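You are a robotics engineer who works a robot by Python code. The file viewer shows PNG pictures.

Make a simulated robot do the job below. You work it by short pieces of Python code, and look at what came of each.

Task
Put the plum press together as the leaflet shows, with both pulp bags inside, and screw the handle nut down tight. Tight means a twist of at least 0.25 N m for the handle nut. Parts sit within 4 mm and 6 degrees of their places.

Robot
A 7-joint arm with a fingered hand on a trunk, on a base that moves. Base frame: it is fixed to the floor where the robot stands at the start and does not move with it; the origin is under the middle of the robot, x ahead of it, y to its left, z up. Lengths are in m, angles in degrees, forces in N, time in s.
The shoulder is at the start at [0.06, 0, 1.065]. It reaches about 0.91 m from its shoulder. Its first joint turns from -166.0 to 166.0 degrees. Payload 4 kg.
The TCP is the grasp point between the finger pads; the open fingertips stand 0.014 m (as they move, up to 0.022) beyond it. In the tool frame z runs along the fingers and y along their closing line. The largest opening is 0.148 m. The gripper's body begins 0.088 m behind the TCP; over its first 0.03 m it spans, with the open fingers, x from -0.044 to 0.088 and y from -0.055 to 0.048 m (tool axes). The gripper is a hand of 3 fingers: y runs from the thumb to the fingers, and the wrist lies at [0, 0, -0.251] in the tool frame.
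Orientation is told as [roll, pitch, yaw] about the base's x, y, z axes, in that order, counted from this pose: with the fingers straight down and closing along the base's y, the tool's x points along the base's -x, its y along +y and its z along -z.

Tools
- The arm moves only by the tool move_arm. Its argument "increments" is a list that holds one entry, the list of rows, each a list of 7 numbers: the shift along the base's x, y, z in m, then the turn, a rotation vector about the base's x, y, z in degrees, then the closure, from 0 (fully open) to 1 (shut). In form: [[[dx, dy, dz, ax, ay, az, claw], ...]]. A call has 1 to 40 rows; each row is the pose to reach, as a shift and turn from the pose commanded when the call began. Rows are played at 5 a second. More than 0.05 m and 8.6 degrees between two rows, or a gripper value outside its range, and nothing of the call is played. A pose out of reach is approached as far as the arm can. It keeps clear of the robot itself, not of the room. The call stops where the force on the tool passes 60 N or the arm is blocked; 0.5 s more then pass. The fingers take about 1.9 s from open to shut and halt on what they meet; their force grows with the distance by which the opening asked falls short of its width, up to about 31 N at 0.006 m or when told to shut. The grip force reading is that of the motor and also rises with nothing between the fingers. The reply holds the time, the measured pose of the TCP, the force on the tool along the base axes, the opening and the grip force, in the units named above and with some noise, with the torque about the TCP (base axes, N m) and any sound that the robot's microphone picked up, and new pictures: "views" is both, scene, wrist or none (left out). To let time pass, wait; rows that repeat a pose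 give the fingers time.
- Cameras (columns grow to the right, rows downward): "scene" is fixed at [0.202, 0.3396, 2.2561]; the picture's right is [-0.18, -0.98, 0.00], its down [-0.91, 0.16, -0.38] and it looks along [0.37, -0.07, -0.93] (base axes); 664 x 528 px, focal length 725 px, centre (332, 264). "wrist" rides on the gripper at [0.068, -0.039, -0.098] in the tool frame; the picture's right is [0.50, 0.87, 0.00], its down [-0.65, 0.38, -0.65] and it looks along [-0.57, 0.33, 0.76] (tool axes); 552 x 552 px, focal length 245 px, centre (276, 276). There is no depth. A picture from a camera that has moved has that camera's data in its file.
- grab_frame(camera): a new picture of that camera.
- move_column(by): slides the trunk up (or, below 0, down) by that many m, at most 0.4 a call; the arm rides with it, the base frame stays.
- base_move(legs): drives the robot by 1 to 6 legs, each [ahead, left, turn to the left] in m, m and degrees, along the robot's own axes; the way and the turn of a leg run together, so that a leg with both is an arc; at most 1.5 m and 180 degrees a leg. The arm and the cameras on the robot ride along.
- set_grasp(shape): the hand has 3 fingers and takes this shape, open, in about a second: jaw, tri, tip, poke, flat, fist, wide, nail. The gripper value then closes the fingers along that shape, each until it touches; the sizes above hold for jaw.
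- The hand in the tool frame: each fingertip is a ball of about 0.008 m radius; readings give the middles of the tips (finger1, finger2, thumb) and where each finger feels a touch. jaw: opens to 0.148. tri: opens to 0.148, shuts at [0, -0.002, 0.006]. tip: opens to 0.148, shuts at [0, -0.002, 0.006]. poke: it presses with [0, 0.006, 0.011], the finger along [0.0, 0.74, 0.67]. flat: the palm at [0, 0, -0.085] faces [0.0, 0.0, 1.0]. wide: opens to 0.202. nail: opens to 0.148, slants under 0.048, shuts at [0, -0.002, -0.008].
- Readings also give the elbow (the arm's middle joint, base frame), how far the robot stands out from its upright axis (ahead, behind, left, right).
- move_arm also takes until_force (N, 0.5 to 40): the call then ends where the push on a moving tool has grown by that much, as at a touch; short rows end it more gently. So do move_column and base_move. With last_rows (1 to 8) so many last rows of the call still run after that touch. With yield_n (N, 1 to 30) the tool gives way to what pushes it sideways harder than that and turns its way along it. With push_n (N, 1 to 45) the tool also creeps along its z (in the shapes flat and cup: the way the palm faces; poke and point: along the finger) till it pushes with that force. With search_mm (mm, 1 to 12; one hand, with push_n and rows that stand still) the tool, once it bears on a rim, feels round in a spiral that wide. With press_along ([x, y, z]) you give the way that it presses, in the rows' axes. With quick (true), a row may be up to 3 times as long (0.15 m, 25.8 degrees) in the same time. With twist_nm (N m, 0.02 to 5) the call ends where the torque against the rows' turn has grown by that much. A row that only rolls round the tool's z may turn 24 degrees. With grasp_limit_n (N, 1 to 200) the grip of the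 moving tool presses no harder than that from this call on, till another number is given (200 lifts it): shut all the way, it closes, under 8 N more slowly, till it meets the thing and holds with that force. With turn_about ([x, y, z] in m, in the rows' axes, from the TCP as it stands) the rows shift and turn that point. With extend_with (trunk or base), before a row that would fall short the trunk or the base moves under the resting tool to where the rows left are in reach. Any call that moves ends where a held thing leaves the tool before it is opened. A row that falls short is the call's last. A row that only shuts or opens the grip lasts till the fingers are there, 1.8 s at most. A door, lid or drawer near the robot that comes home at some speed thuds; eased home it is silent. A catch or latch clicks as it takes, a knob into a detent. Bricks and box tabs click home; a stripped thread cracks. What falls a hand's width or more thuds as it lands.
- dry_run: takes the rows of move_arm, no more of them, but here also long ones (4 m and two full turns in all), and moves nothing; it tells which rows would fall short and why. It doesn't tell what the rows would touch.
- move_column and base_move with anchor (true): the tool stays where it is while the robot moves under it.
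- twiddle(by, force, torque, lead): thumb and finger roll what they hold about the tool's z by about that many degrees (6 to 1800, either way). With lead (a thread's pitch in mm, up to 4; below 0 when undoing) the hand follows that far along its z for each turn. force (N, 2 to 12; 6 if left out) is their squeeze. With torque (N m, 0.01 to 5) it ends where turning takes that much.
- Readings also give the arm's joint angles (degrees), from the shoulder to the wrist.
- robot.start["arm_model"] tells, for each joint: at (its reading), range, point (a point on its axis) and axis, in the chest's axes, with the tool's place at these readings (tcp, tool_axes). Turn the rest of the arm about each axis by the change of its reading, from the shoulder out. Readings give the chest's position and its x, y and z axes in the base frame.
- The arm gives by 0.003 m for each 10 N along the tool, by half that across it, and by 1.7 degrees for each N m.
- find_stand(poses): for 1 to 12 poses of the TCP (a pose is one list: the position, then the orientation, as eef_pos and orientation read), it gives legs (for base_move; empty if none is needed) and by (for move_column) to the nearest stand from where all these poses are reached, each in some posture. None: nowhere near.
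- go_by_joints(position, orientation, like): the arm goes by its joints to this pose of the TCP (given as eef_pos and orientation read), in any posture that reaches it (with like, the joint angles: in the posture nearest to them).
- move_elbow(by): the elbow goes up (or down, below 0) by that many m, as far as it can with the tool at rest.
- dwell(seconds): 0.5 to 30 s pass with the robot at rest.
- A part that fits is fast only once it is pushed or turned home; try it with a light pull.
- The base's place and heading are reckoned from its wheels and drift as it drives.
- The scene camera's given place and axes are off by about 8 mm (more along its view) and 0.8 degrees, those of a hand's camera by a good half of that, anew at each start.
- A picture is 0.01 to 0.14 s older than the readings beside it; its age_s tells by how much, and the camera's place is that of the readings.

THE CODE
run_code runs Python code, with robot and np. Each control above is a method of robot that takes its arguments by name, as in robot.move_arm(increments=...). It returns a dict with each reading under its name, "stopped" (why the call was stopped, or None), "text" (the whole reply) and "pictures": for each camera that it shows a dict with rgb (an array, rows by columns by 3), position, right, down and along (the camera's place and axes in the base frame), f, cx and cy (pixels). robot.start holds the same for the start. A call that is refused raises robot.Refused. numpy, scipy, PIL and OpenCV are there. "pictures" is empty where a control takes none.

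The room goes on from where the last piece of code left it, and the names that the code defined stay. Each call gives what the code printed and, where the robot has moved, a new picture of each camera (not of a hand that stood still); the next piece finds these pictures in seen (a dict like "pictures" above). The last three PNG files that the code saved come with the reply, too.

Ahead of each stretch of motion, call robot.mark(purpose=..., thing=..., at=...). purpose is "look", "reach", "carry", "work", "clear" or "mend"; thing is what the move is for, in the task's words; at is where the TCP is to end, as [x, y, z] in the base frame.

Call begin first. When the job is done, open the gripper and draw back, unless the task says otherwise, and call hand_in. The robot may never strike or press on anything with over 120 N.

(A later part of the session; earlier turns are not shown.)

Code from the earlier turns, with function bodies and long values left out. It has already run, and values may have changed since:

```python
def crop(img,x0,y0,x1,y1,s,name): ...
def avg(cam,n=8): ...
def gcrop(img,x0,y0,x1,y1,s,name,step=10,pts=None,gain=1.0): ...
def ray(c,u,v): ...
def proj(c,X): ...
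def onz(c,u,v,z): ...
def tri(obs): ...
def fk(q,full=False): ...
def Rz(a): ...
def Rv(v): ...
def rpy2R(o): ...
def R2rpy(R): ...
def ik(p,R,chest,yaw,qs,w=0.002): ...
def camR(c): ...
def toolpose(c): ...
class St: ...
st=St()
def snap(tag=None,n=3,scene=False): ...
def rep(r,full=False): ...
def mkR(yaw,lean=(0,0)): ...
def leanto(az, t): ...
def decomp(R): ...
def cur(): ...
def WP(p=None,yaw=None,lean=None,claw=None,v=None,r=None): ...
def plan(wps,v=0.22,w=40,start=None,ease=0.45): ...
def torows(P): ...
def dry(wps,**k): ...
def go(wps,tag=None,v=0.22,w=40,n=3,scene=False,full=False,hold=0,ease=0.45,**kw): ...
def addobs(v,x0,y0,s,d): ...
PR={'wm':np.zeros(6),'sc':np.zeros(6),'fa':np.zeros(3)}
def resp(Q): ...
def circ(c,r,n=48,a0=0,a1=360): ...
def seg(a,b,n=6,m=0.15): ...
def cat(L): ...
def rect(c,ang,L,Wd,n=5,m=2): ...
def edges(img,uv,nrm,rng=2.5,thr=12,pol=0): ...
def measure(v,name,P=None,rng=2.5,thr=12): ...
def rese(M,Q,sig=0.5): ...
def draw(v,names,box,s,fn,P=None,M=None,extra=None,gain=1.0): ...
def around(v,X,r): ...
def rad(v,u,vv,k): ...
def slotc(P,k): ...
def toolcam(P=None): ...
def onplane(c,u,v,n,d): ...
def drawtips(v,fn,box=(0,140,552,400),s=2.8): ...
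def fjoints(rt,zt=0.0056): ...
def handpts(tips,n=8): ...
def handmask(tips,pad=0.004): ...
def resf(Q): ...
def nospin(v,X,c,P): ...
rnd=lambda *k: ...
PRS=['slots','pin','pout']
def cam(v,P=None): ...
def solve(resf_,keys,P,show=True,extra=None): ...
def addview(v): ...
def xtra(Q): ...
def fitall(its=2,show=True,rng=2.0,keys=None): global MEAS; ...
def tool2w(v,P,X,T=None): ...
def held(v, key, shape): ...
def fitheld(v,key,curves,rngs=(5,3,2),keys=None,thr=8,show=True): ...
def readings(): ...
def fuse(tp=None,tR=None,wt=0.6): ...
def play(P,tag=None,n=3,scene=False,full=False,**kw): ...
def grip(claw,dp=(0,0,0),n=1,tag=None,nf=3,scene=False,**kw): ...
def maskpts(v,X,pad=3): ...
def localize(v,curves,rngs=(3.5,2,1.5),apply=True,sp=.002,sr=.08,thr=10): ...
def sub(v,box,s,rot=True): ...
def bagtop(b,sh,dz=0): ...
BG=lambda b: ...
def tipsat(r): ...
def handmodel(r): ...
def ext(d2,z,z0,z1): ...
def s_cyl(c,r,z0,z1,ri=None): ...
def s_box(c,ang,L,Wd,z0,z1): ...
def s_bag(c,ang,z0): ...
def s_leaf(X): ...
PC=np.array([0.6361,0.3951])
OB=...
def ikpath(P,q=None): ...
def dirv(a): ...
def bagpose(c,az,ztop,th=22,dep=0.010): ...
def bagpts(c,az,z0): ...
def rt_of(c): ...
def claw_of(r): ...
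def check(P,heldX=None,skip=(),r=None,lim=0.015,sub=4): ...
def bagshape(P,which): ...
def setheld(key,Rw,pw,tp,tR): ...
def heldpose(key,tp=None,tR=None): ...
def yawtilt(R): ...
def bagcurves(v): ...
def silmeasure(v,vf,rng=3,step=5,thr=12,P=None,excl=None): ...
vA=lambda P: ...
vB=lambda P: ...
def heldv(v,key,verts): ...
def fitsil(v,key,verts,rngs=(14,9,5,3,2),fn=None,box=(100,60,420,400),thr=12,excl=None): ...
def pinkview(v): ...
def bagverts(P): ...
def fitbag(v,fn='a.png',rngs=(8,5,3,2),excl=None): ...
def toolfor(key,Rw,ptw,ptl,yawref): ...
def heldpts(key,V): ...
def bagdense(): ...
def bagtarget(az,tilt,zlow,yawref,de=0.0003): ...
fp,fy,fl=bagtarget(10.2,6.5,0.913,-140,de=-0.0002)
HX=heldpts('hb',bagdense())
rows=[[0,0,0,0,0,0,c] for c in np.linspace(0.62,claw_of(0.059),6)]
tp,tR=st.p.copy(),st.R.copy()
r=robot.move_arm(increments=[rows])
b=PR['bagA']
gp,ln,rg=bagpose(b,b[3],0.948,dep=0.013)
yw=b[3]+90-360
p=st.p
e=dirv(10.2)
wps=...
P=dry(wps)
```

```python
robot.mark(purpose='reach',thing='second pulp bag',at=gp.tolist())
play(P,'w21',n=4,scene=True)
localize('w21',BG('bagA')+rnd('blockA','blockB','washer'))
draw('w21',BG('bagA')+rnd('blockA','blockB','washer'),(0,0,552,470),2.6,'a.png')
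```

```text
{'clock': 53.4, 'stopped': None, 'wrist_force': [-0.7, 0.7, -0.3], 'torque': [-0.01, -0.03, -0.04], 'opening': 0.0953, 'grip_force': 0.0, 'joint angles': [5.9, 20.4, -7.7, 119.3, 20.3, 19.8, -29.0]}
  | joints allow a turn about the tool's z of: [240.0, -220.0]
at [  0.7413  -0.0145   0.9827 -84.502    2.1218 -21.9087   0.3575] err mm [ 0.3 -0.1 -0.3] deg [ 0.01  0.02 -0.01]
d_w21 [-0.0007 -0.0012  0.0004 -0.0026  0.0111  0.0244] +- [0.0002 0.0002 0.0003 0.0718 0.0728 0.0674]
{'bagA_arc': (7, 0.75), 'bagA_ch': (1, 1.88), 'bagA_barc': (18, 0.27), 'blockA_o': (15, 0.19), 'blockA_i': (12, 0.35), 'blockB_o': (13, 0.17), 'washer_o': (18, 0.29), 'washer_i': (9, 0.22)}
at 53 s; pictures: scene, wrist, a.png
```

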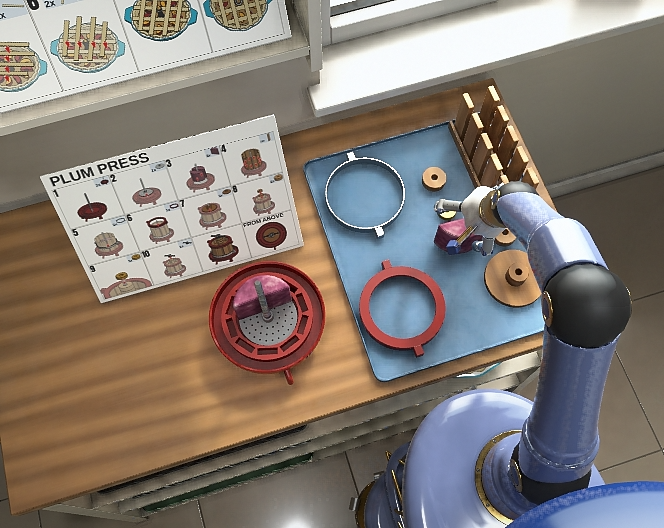

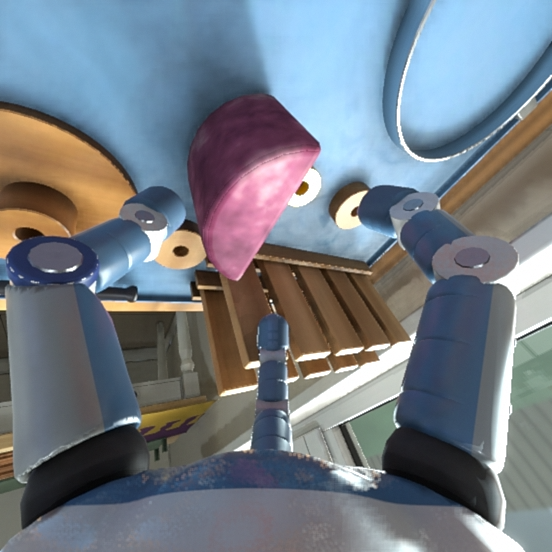

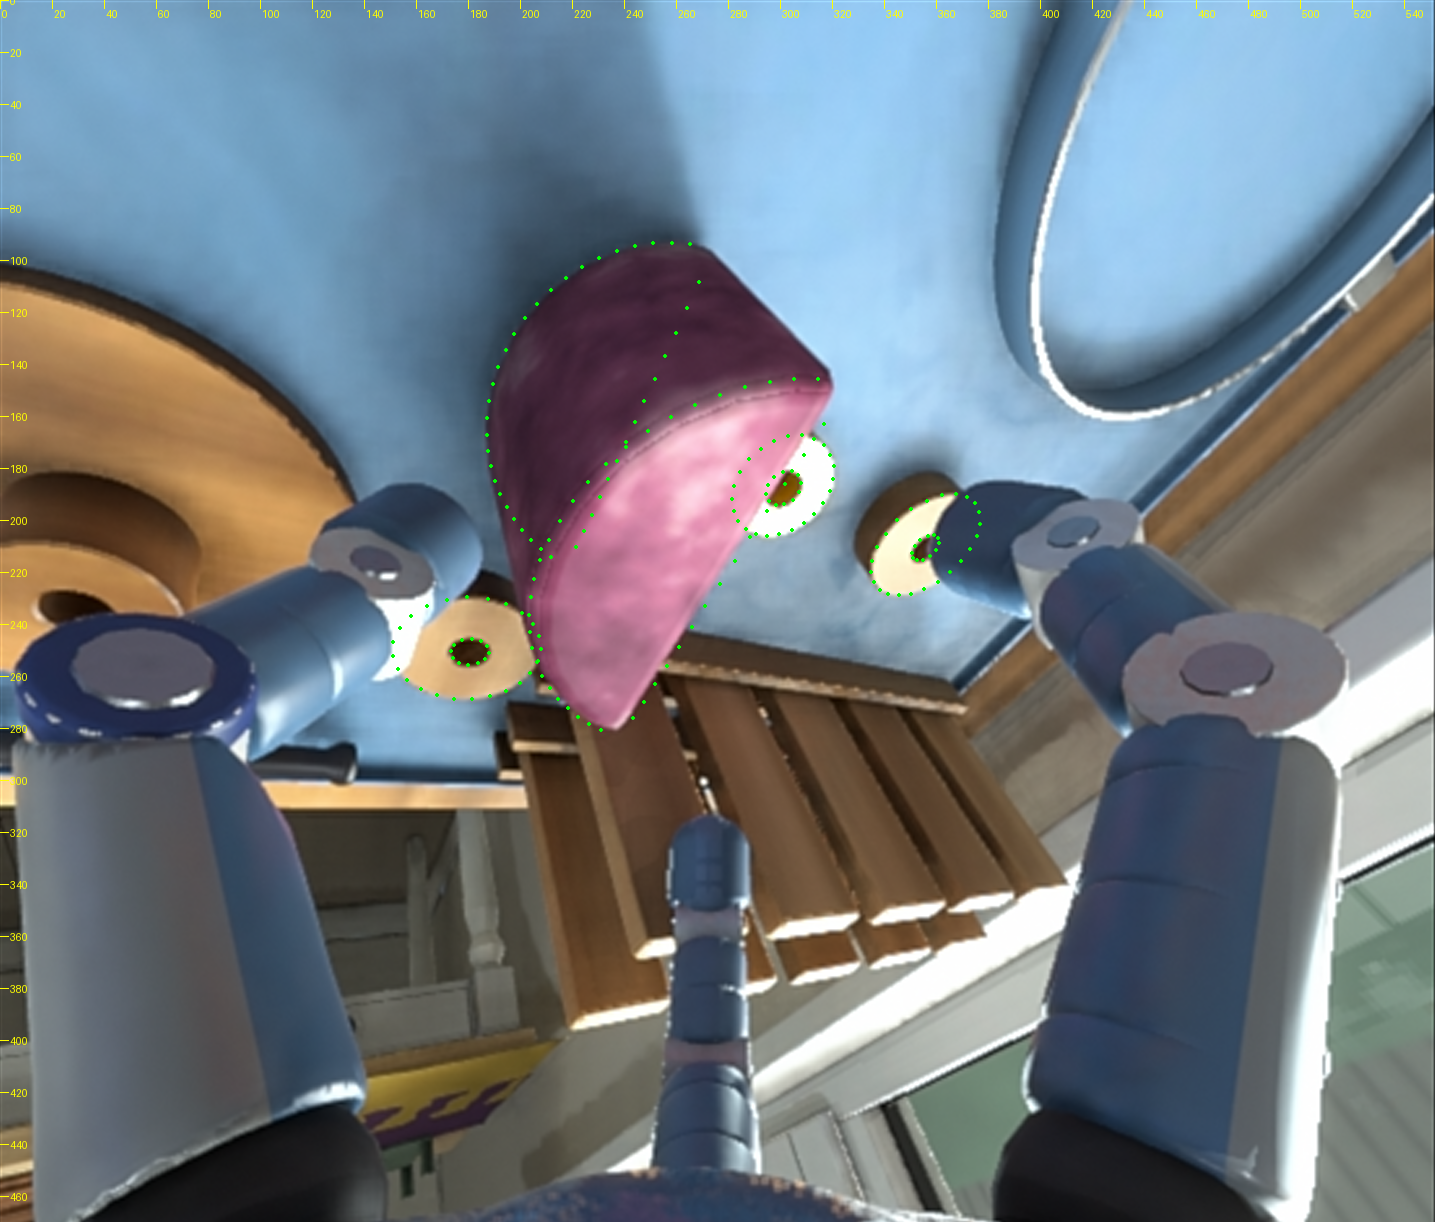

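```python
def squeeze(limit,tag=None,n=6,nf=3,scene=False,need=0.6):
    r=grip(1.0,n=n,tag=tag,nf=nf,scene=scene,grasp_limit_n=limit)
    if r['grip_force']<need*min(limit,28): r=grip(1.0,n=3,tag=tag,nf=nf,scene=scene)
    return r
go([WP(gp,yw,ln)],v=0.08)
r=squeeze(12,'w22')
robot.mark(purpose='carry',thing='second pulp bag',at=bagpose(PC,190.2,0.996,dep=0.013)[0].tolist())
if r['grip_force']>7:
    go([WP(st.p+[0,0,0.045],yw,ln,v=.1,r=.02),WP(st.p+[-0.02,0.04,0.08],v=.15)],'w23',n=4,scene=True)
    print(st.last['fingertips'])
    setheld('hb',Rv([*leanto(b[3],6),0])@Rz(b[3]),b[:3]+dirv(b[3])*.004+[0,0,.005],gp,mkR(yw,ln));fitbag('w23',rngs=(14,9,5,3,2))
```

```text
{'clock': 54.9, 'stopped': None, 'wrist_force': [-0.8, -0.2, 0.7], 'torque': [-0.03, -0.01, 0.0], 'opening': 0.0953, 'grip_force': 0.2, 'joint angles': [10.6, 26.7, -1.9, 120.9, 23.9, 11.7, -33.1]}
  | joints allow a turn about the tool's z of: [250.0, -220.0]
at [  0.7415  -0.0138   0.933  -84.5507   2.075  -21.8353   0.3575] err mm [ 0.5  0.6 -0. ] deg [-0.04 -0.03  0.06]
{'clock': 57.8, 'stopped': None, 'wrist_force': [2.0, -0.8, 1.4], 'torque': [0.01, 0.07, 0.02], 'opening': 0.0627, 'grip_force': 0.0, 'joint angles': [10.6, 26.7, -2.0, 120.8, 23.8, 11.8, -33.1]}
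  | mean force: [0.58, -0.28, 0.52]
  | touch: [-, [-0.0272, 0.0106, 0.0034], [-0.0009, -0.037, 0.0075]]
  | joints allow a turn about the tool's z of: [250.0, -220.0]
tips [[0.033, 0.0185, 0.0061], [-0.028, 0.0176, 0.0077], [0.0001, -0.0435, 0.0061]]
at [  0.7416  -0.0137   0.9328 -84.564    2.0356 -21.7994   1.    ]
{'clock': 58.9, 'stopped': None, 'wrist_force': [-1.3, -1.2, -0.1], 'torque': [-0.01, 0.08, 0.02], 'opening': 0.0552, 'grip_force': 12.1, 'joint angles': [10.4, 26.8, -2.1, 120.8, 23.7, 12.0, -33.0]}
  | mean force: [-0.07, -0.68, 0.78]
  | touch: [[0.0209, 0.0076, 0.0009], [-0.0177, 0.0103, 0.0037], [0.0008, -0.0382, 0.007]]
  | joints allow a turn about the tool's z of: [250.0, -220.0]
tips [[0.0215, 0.0139, 0.0028], [-0.0169, 0.0165, 0.004], [0.0, -0.0431, 0.0058]]
at [  0.7416  -0.0136   0.9326 -84.543    2.0131 -21.6916   1.    ]
{'clock': 60.8, 'stopped': None, 'wrist_force': [-0.2, 0.0, -2.5], 'torque': [0.02, -0.01, 0.0], 'opening': 0.055, 'grip_force': 11.8, 'joint angles': [-5.3, 14.0, -13.0, 122.3, 13.0, 22.5, -16.2]}
  | touch: [[0.0212, 0.007, 0.0022], [-0.0182, 0.0075, 0.003], [0.0012, -0.0396, 0.0072]]
  | joints allow a turn about the tool's z of: [230.0, -220.0]
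at [  0.7216   0.0264   1.0129 -84.5821   2.0626 -21.8633   1.    ] err mm [0.  0.  0.3] deg [-0.07 -0.04  0.04]
[[0.0214, 0.0117, 0.0037], [-0.0183, 0.0135, 0.0037], [-0.001, -0.0444, 0.0065]]
hb [  0.0044   0.0239  -0.0127  11.428   10.3561 -93.2937] +- [0.0001 0.0001 0.0002 0.1648 0.1062 0.1675]
n 122 med 0.290701833272188
top centre [0.7385 0.0324 1.0336] yaw,tilt (np.float64(-170.89116280866216), array([-8.2814,  0.3502])) bottom [0.7506 0.0319 0.951 ]
at 61 s; pictures: scene, wrist, a.png
```

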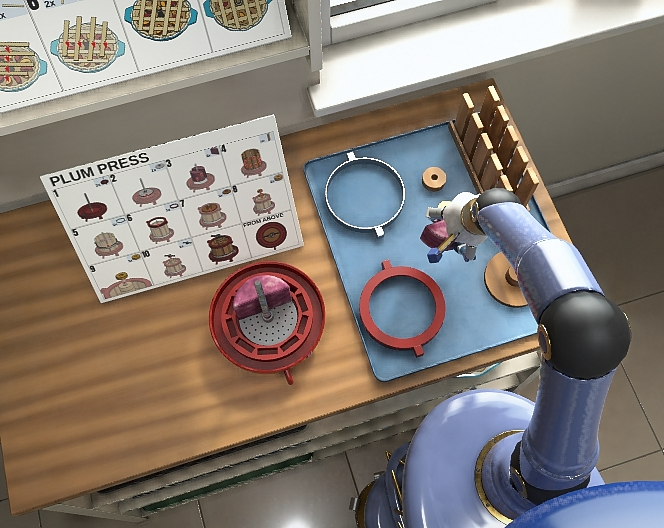

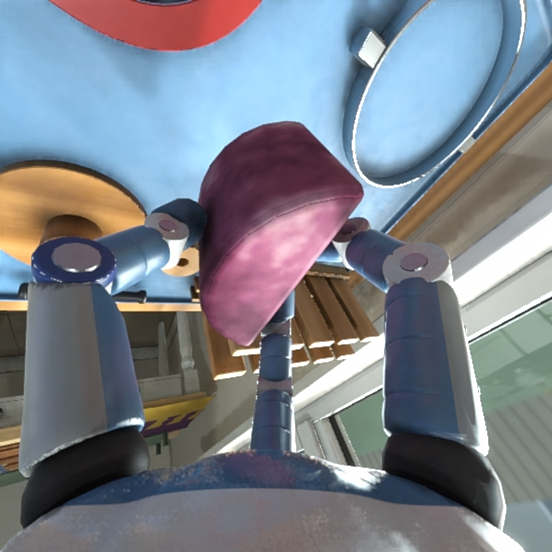

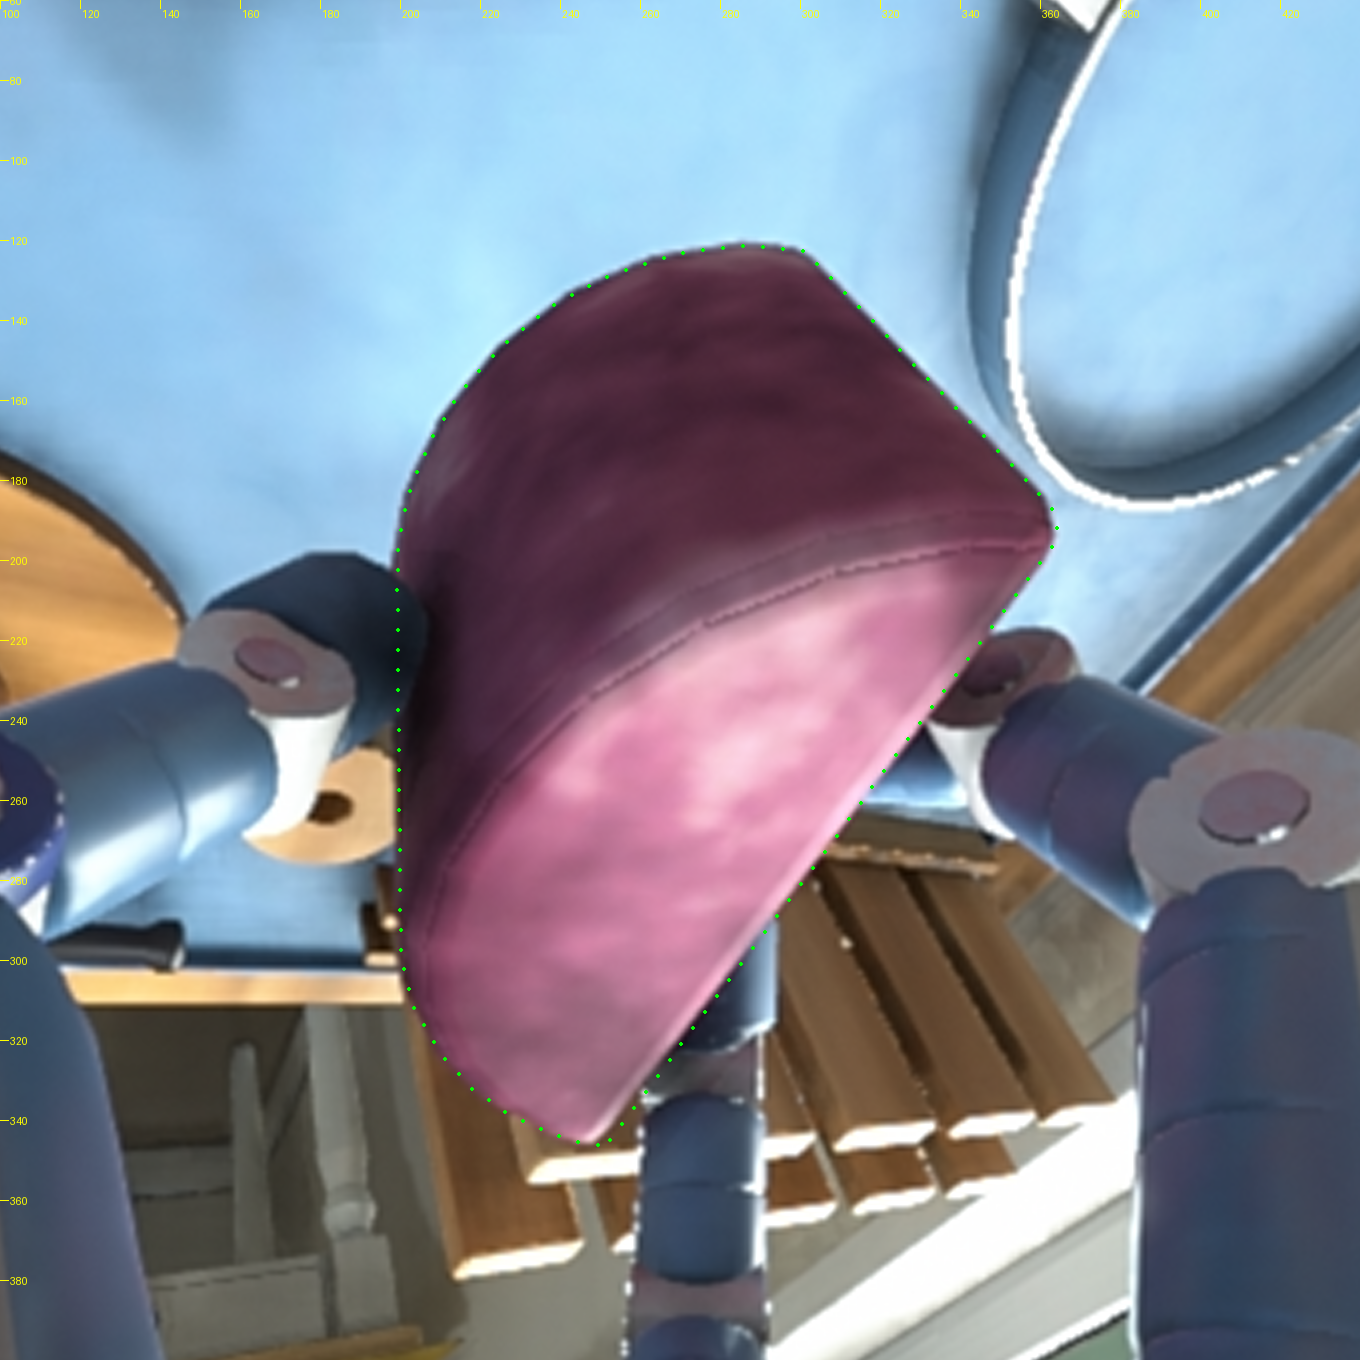

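```python
del OB['bagA']
fp,fy,fl=bagtarget(190.2,5.5,0.913,-80);print(fp,fy,fl,np.linalg.norm(fl))
HX=heldpts('hb',bagdense());e=dirv(190.2)
wps=[WP(fp+e*.04+dirv(-80)*.13+[0,0,.042],fy,fl,r=.06),WP(fp+e*.035+[0,0,.035],fy,fl,r=.02,v=.15),WP(fp+e*.008+[0,0,.03],v=.08)]
P=dry(wps);best=check(P,HX,r=0.03);check(plan([WP(fp)],start=P[-1]),HX,r=0.03);ikpath(P)
if min(v[0] for v in best.values())>0.005:
    play(P,'w24',n=4,scene=True);print(st.last['fingertips'])
    fitbag('w24')
    maskpts('w24',heldv('w24','hb',bagverts)(PR),4);maskpts('w24',bagpts(PC,10.5,0.914),3);localize('w24',PRS)
    draw('w24',PRS,(0,0,552,470),2.6,'b.png')
```

```text
[0.6099 0.3876 0.9809] -83.57879943014814 [  3.6311 -18.9179] 19.263263146044117
14 every row is in reach
fingertips at the last pose, as now bent (base frame): [[0.613, 0.409, 1.012], [0.618, 0.37, 1.011], [0.563, 0.382, 0.991]]
clear: {'spindle/f1': (14.3, 13.0)} rows 14
clear: {'spindle/palm': (7.7, 1.0), 'spindle/held': (7.9, 1.0), 'slotring/held': (-0.3, 0.25), 'hub/held': (3.7, 1.0), 'bagF/f1': (10.3, 1.0)} rows 2
q min [-55.   7. -15. 106. -18.  22. -14.   0.   0.] 
q max [ -7.1  24.2  -7.5 129.7  12.   36.8  62.2   0.    0. ]
{'clock': 64.0, 'stopped': None, 'wrist_force': [0.5, 0.6, -3.8], 'torque': [0.01, -0.02, 0.0], 'opening': 0.0558, 'grip_force': 12.3, 'joint angles': [-52.7, 23.9, -7.1, 106.4, -16.8, 36.5, 59.3]}
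  | touch: [[0.0216, 0.0064, 0.002], [-0.0178, 0.0067, 0.0027], [0.0004, -0.0393, 0.0067]]
  | joints allow a turn about the tool's z of: [170.0, -260.0]
at [  0.6024   0.3863   1.0108 -83.4896   3.7927 -18.8942   1.    ] err mm [ 0.4  0.1 -0.1] deg [0.09 0.16 0.02]
[[0.0216, 0.0111, 0.0032], [-0.0179, 0.0118, 0.0048], [-0.001, -0.0444, 0.0065]]
hb [  0.004    0.0229  -0.0132  10.685   10.3236 -91.7933] +- [0.0002 0.0001 0.0002 0.232  0.1729 0.2266]
n 102 med 0.402598390177754
top centre [0.6192 0.3917 1.031 ] yaw,tilt (np.float64(-171.18203426637652), array([-5.7244, -1.79  ])) bottom [0.6276 0.3943 0.9479]
d_w24 [-0.0004  0.0005  0.0006  0.0046 -0.0002  0.0087] +- [0.0001 0.0001 0.0003 0.0776 0.077  0.0655]
{'slots': (57, 0.47), 'pin': (12, 0.3), 'pout': (23, 0.23)}
at 64 s; pictures: scene, wrist, a.png, b.png
```

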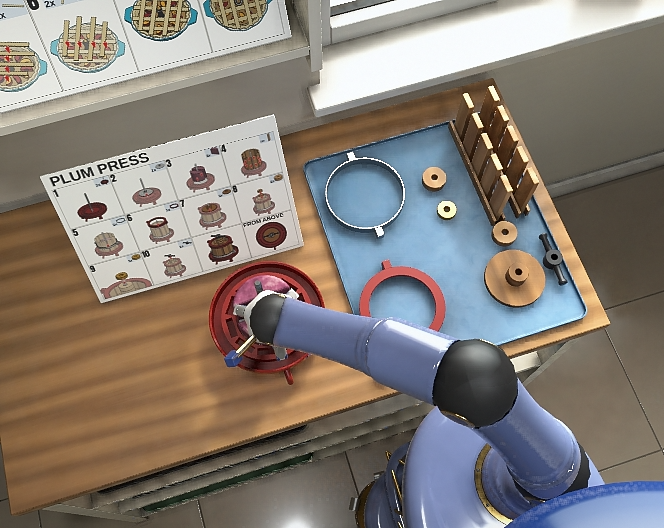

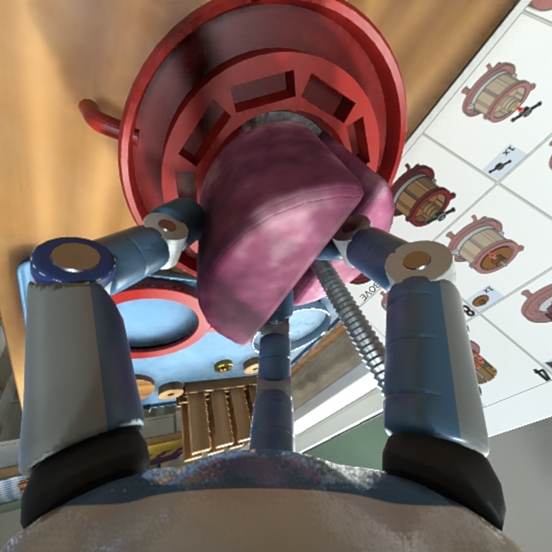

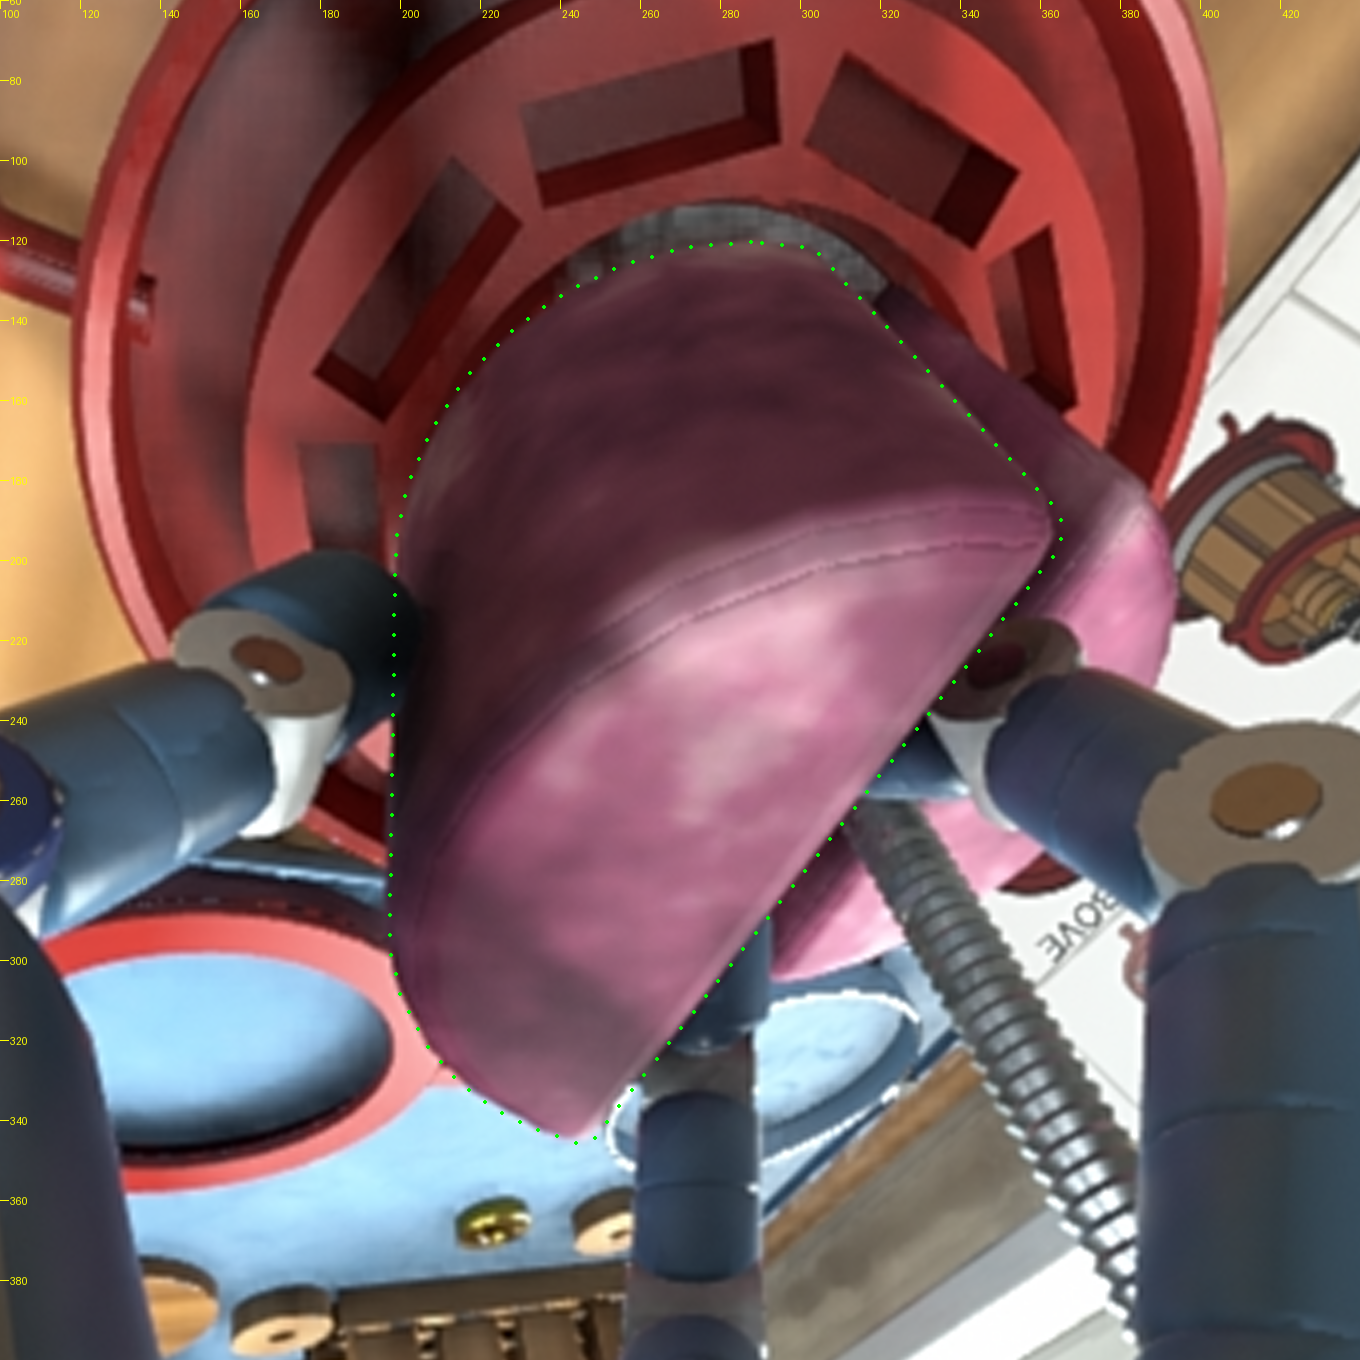

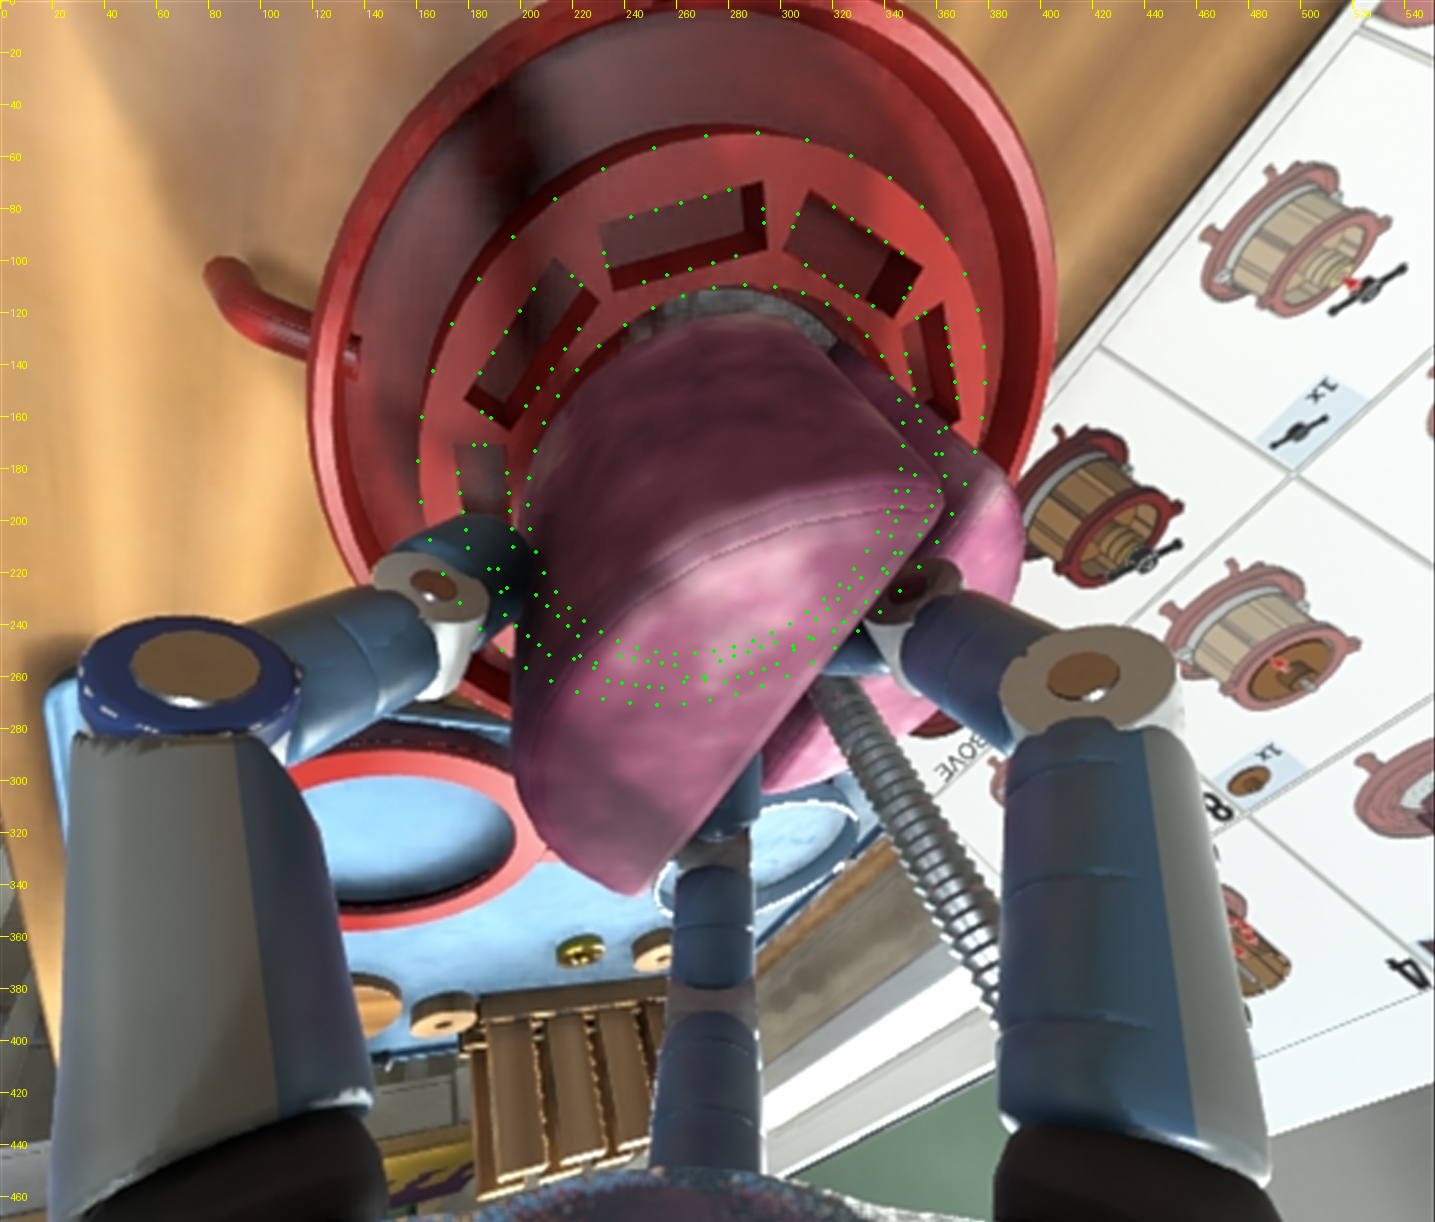

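```python
fp,fy,fl=bagtarget(190.2,6.0,0.913,-80,de=-0.0002);print(fp,fy,fl,np.linalg.norm(fl))
HX=heldpts('hb',bagdense())
wps=[WP(fp+[0,0,.019],fy,fl,v=.025,r=0.002),WP(fp+[0,0,.004],v=.018,r=0),WP(fp+[0,0,-.004],v=.008)]
P=plan(wps,ease=.2);check(P,HX,r=0.025)
r=play(P,'w25',until_force=3.5);print(st.last['fingertips'])
fitbag('w25')
if r['stopped'] and abs(st.p[2]-fp[2])<0.003:
    robot.mark(purpose='clear',thing='second pulp bag',at=(st.p+[-0.02,0,0.06]).tolist())
    rows=[[0,0,0,0,0,0,c] for c in np.linspace(0.62,claw_of(0.056),6)]
    tp,tR=st.p.copy(),st.R.copy();r=robot.move_arm(increments=[rows]);st.claw=rows[-1][6];rep(r);print(r['fingertips']);snap('w26',4,True);fuse(tp,tR)
    setheld('hb',Rz(190.2),np.r_[PC,0.996],st.p,st.R)
    maskpts('w26',heldv('w26','hb',bagverts)(PR),6);maskpts('w26',bagpts(PC,10.5,0.914),3);localize('w26',PRS);fitbag('w26','b.png')
```

```text
[0.6109 0.3874 0.9812] -82.04950873428002 [  3.3875 -19.0102] 19.30967276492738
clear: {'spindle/palm': (6.3, 3.0), 'spindle/held': (7.5, 3.0), 'slotring/held': (3.0, 5.25), 'hub/held': (3.3, 4.5), 'bagF/f1': (12.1, 9.75)} rows 13
{'clock': 66.0, 'stopped': "stopped in row 7: the force on the tool changed by as much as was asked; the commanded pose now lies on the row's line, as far along as the tool got", 'wrist_force': [0.0, 0.0, -1.4], 'torque': [0.0, -0.01, -0.01], 'opening': 0.0559, 'grip_force': 11.8, 'joint angles': [-52.4, 26.8, -7.4, 105.6, -17.8, 34.8, 58.8]}
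  | touch: [[0.0219, 0.0063, 0.0018], [-0.0181, 0.0067, 0.0028], [0.0006, -0.04, 0.0072]]
  | joints allow a turn about the tool's z of: [180.0, -260.0]
  | stopped in row 7: the force on the tool changed by as much as was asked; the commanded pose now lies on the row's line, as far along as the tool got
at [  0.6119   0.3875   0.9926 -82.1607   3.1729 -19.2072   1.    ] err mm [ 1.   0.  15.4] deg [-0.11 -0.21 -0.2 ]
[[0.0211, 0.0108, 0.0037], [-0.017, 0.0122, 0.0039], [-0.001, -0.0444, 0.0065]]
hb [  0.0045   0.0226  -0.014   10.0313   9.4158 -92.2698] +- [0.0002 0.0001 0.0002 0.2533 0.1741 0.2174]
n 104 med 0.47886176101913536
top centre [0.6278 0.394  1.0135] yaw,tilt (np.float64(-169.52826501071348), array([-7.102, -0.827])) bottom [0.6381 0.3952 0.9306]
at 66 s; pictures: scene, wrist, a.png
```

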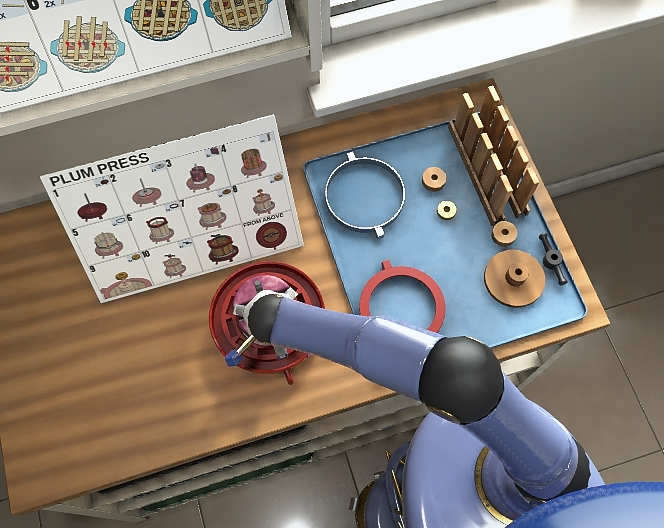

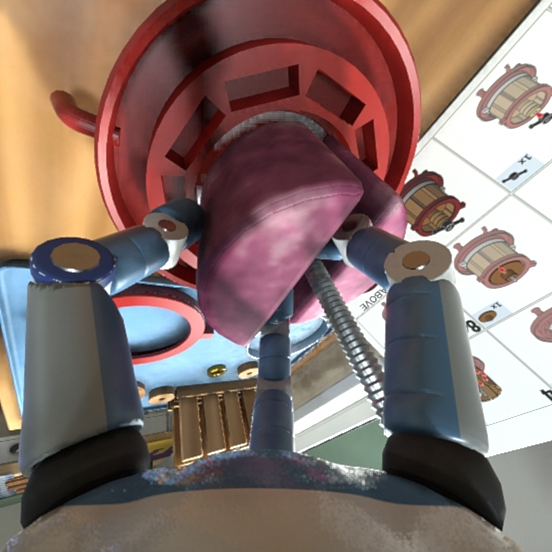

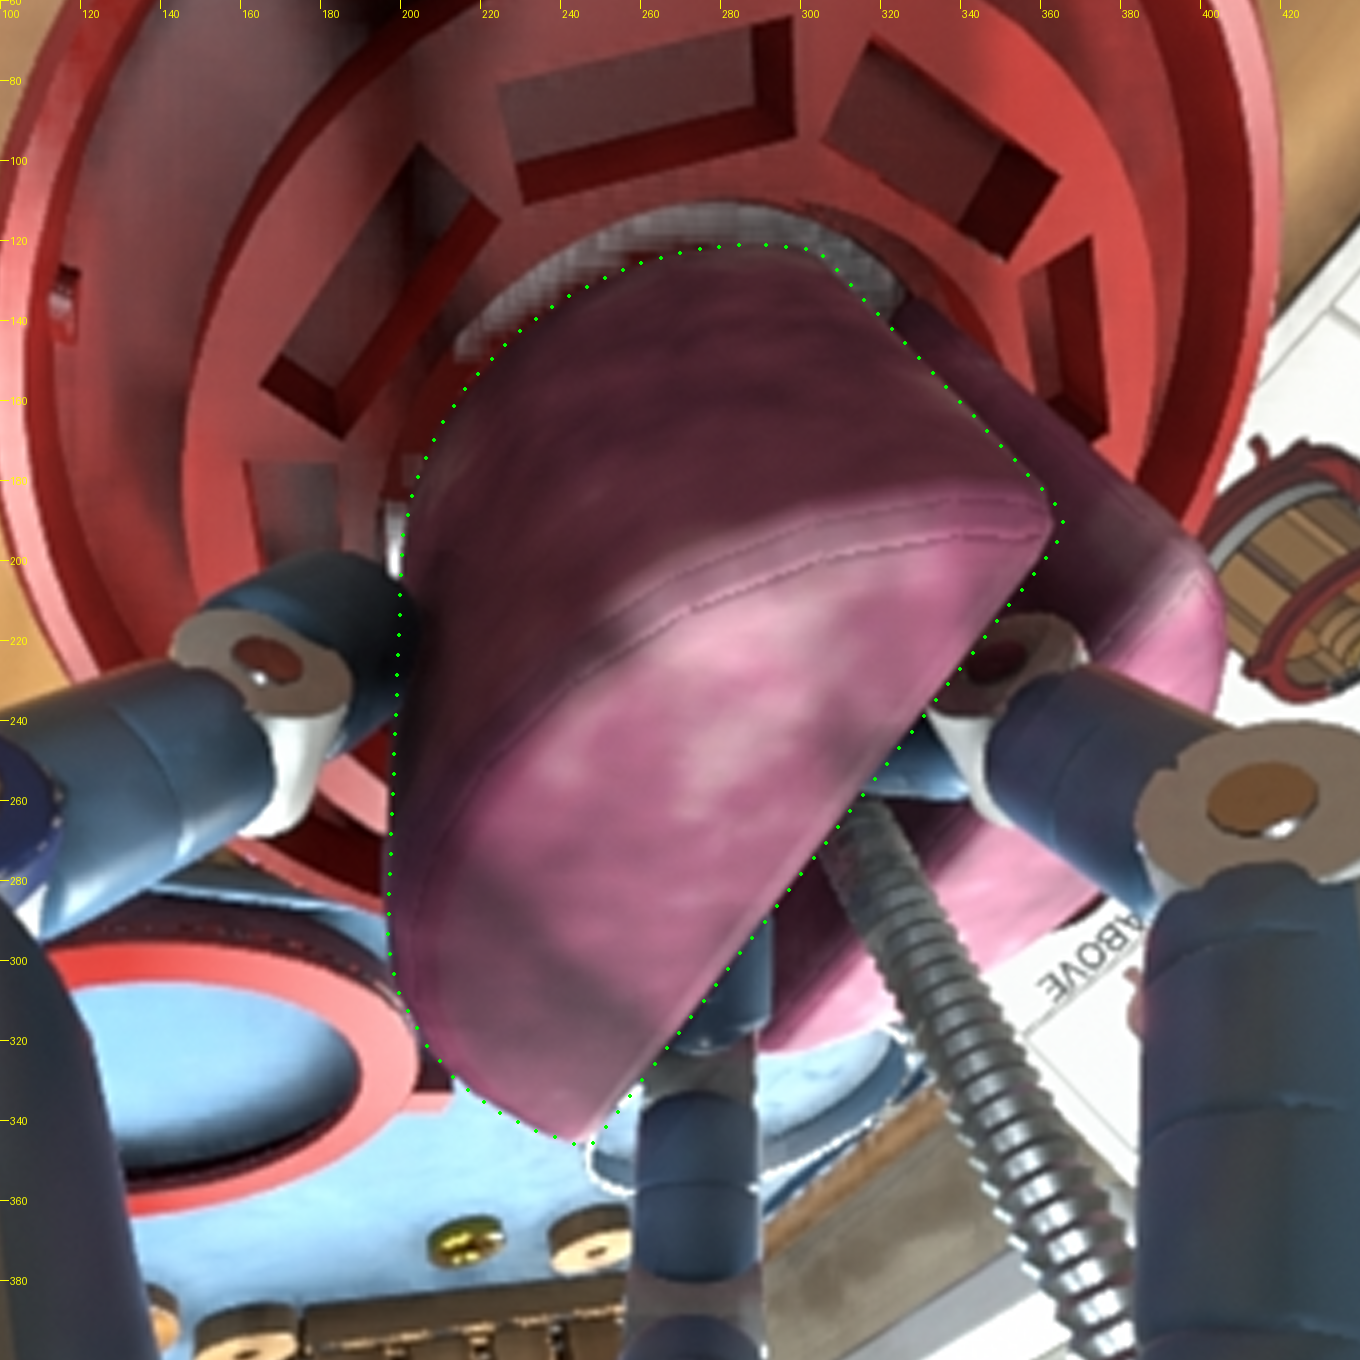

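```python
maskpts('w25',heldv('w25','hb',bagverts)(PR),4);maskpts('w25',bagpts(PC,10.5,0.914),3);localize('w25',PRS)
pw,Rw=heldpose('hb');print('bottom',pw-Rw[:,2]*.083)
fp,fy,fl=bagtarget(190.2,7.0,0.913,-80,de=0.0008);print(fp,fy,fl,fp-st.p)
robot.mark(purpose='carry',thing='second pulp bag',at=fp.tolist())
wps=[WP([fp[0],fp[1],st.p[2]+.0005],fy,fl,v=.01,r=0),WP(fp+[0,0,-.004],v=.009)]
P=plan(wps,ease=.2)
r=play(P,'w25b',until_force=3.5);print(st.last['fingertips'])
fitbag('w25b')
```

```text
d_w25 [-0.0013 -0.0002 -0.0001  0.0083 -0.002  -0.0172] +- [0.0001 0.0001 0.0002 0.0754 0.0764 0.0649]
{'slots': (55, 0.49), 'pin': (12, 0.44), 'pout': (23, 0.24)}
bottom [0.6368 0.395  0.931 ]
[0.6089 0.3868 0.9813] -82.45441649865552 [  3.5229 -18.9874] [-0.0016 -0.0005 -0.0112]
{'clock': 68.6, 'stopped': "stopped in row 10: the force on the tool changed by as much as was asked; the commanded pose now lies on the row's line, as far along as the tool got", 'wrist_force': [0.0, 0.1, -2.0], 'torque': [-0.03, 0.01, 0.02], 'opening': 0.0559, 'grip_force': 11.7, 'joint angles': [-52.1, 27.5, -7.3, 106.6, -17.5, 32.8, 59.0]}
  | touch: [[0.0218, 0.0063, 0.0021], [-0.0185, 0.0072, 0.0031], [0.0009, -0.0398, 0.0071]]
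  | joints allow a turn about the tool's z of: [180.0, -260.0]
  | stopped in row 10: the force on the tool changed by as much as was asked; the commanded pose now lies on the row's line, as far along as the tool got
at [  0.6102   0.3862   0.9821 -82.2733   3.7345 -18.8976   1.    ] err mm [ 1.3 -0.5  4.8] deg [0.18 0.21 0.09]
[[0.022, 0.0111, 0.0034], [-0.017, 0.0122, 0.0039], [-0.001, -0.0444, 0.0065]]
hb [  0.0044   0.0228  -0.014   10.1366   9.4901 -92.3572] +- [0.0002 0.0001 0.0002 0.2541 0.1864 0.2134]
n 111 med 0.5387971244589871
top centre [0.6263 0.3925 1.0029] yaw,tilt (np.float64(-169.51806083148983), array([-6.6866, -1.3624])) bottom [0.6361 0.3945 0.92  ]
at 69 s; pictures: scene, wrist, a.png
```

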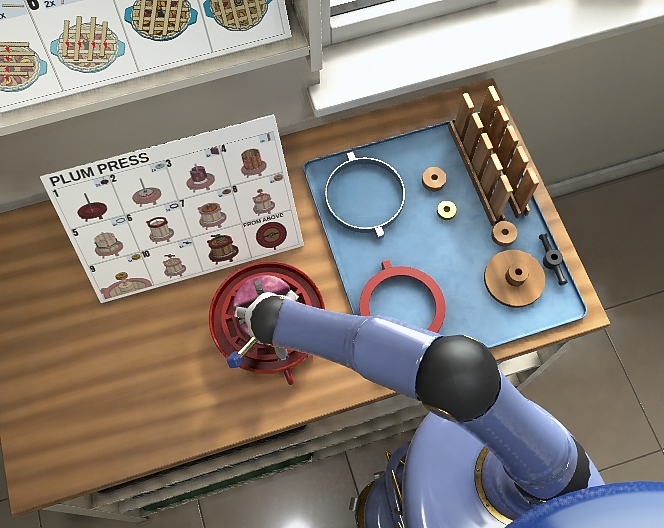

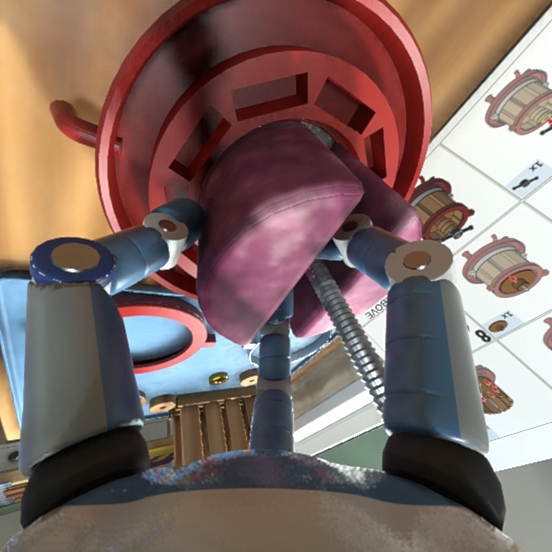

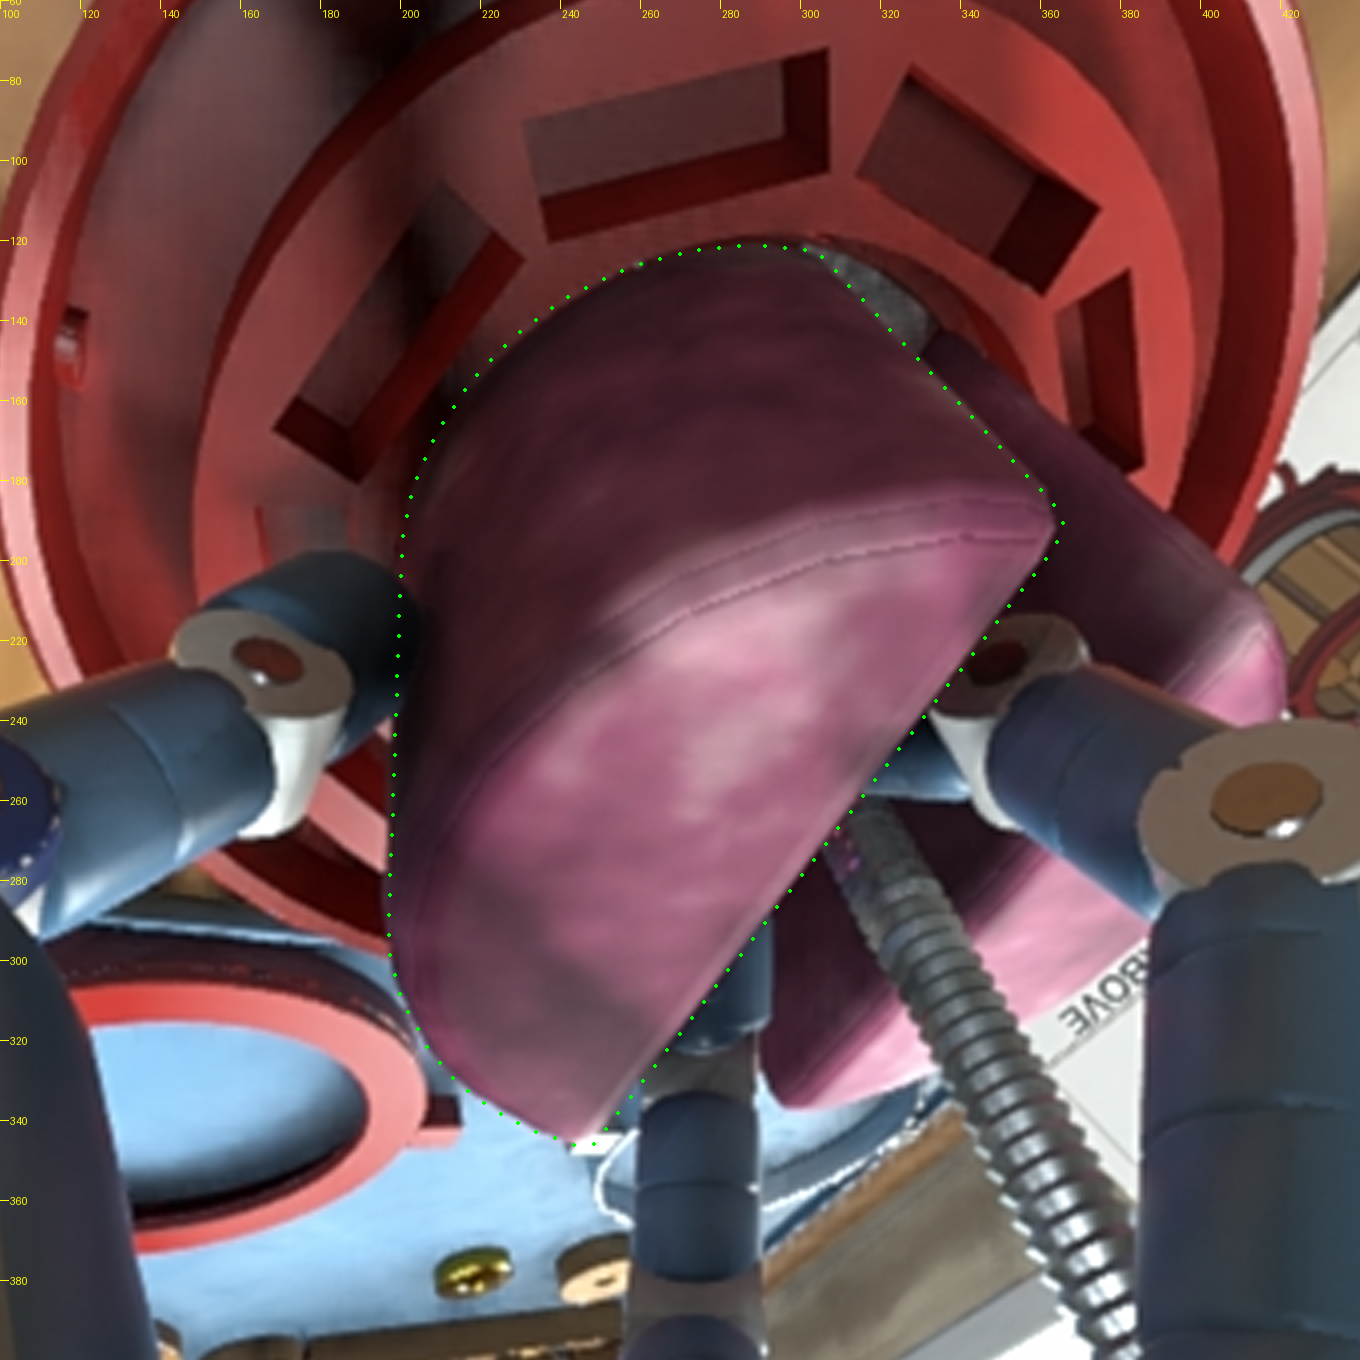

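```python
robot.mark(purpose='clear',thing='second pulp bag',at=(st.p+[-0.02,0,0.06]).tolist())
rows=[[0,0,0,0,0,0,c] for c in np.linspace(0.62,claw_of(0.056),6)]
tp,tR=st.p.copy(),st.R.copy();r=robot.move_arm(increments=[rows]);st.claw=rows[-1][6];rep(r);print(r['fingertips']);snap('w26',4,True);fuse(tp,tR)
setheld('hb',Rz(190.2),np.r_[PC,0.996],st.p,st.R)
maskpts('w26',heldv('w26','hb',bagverts)(PR),6);maskpts('w26',bagpts(PC,10.5,0.914),3);localize('w26',PRS);fitbag('w26','b.png')
draw('w26',PRS,(100,0,460,300),4,'a.png')
```

```text
{'clock': 70.9, 'stopped': None, 'wrist_force': [-0.7, 0.2, -0.3], 'torque': [-0.02, -0.03, 0.0], 'opening': 0.0947, 'grip_force': 0.1, 'joint angles': [-52.1, 27.5, -7.4, 106.8, -17.6, 32.5, 59.0]}
  | mean force: [0.47, 0.05, -0.1]
  | joints allow a turn about the tool's z of: [180.0, -260.0]
[[0.0478, 0.029, 0.0065], [-0.0485, 0.0287, 0.0053], [-0.0001, -0.0563, 0.0057]]
d_w26 [-0.0011  0.0001 -0.0003  0.0063 -0.0009 -0.029 ] +- [0.0001 0.0001 0.0001 0.071  0.0753 0.0621]
{'slots': (62, 0.46), 'pin': (5, 0.38), 'pout': (24, 0.19)}
hb [  0.0037   0.0308  -0.0049  16.6823  14.627  -89.6417] +- [0.0001 0.0001 0.0002 0.1711 0.1647 0.2133]
n 111 med 0.43272768580410836
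top centre [0.6357 0.3935 0.9963] yaw,tilt (np.float64(-171.65647685212383), array([0.6389, 0.2868])) bottom [0.6348 0.3931 0.9128]
at 71 s; pictures: scene, wrist, b.png, a.png
```

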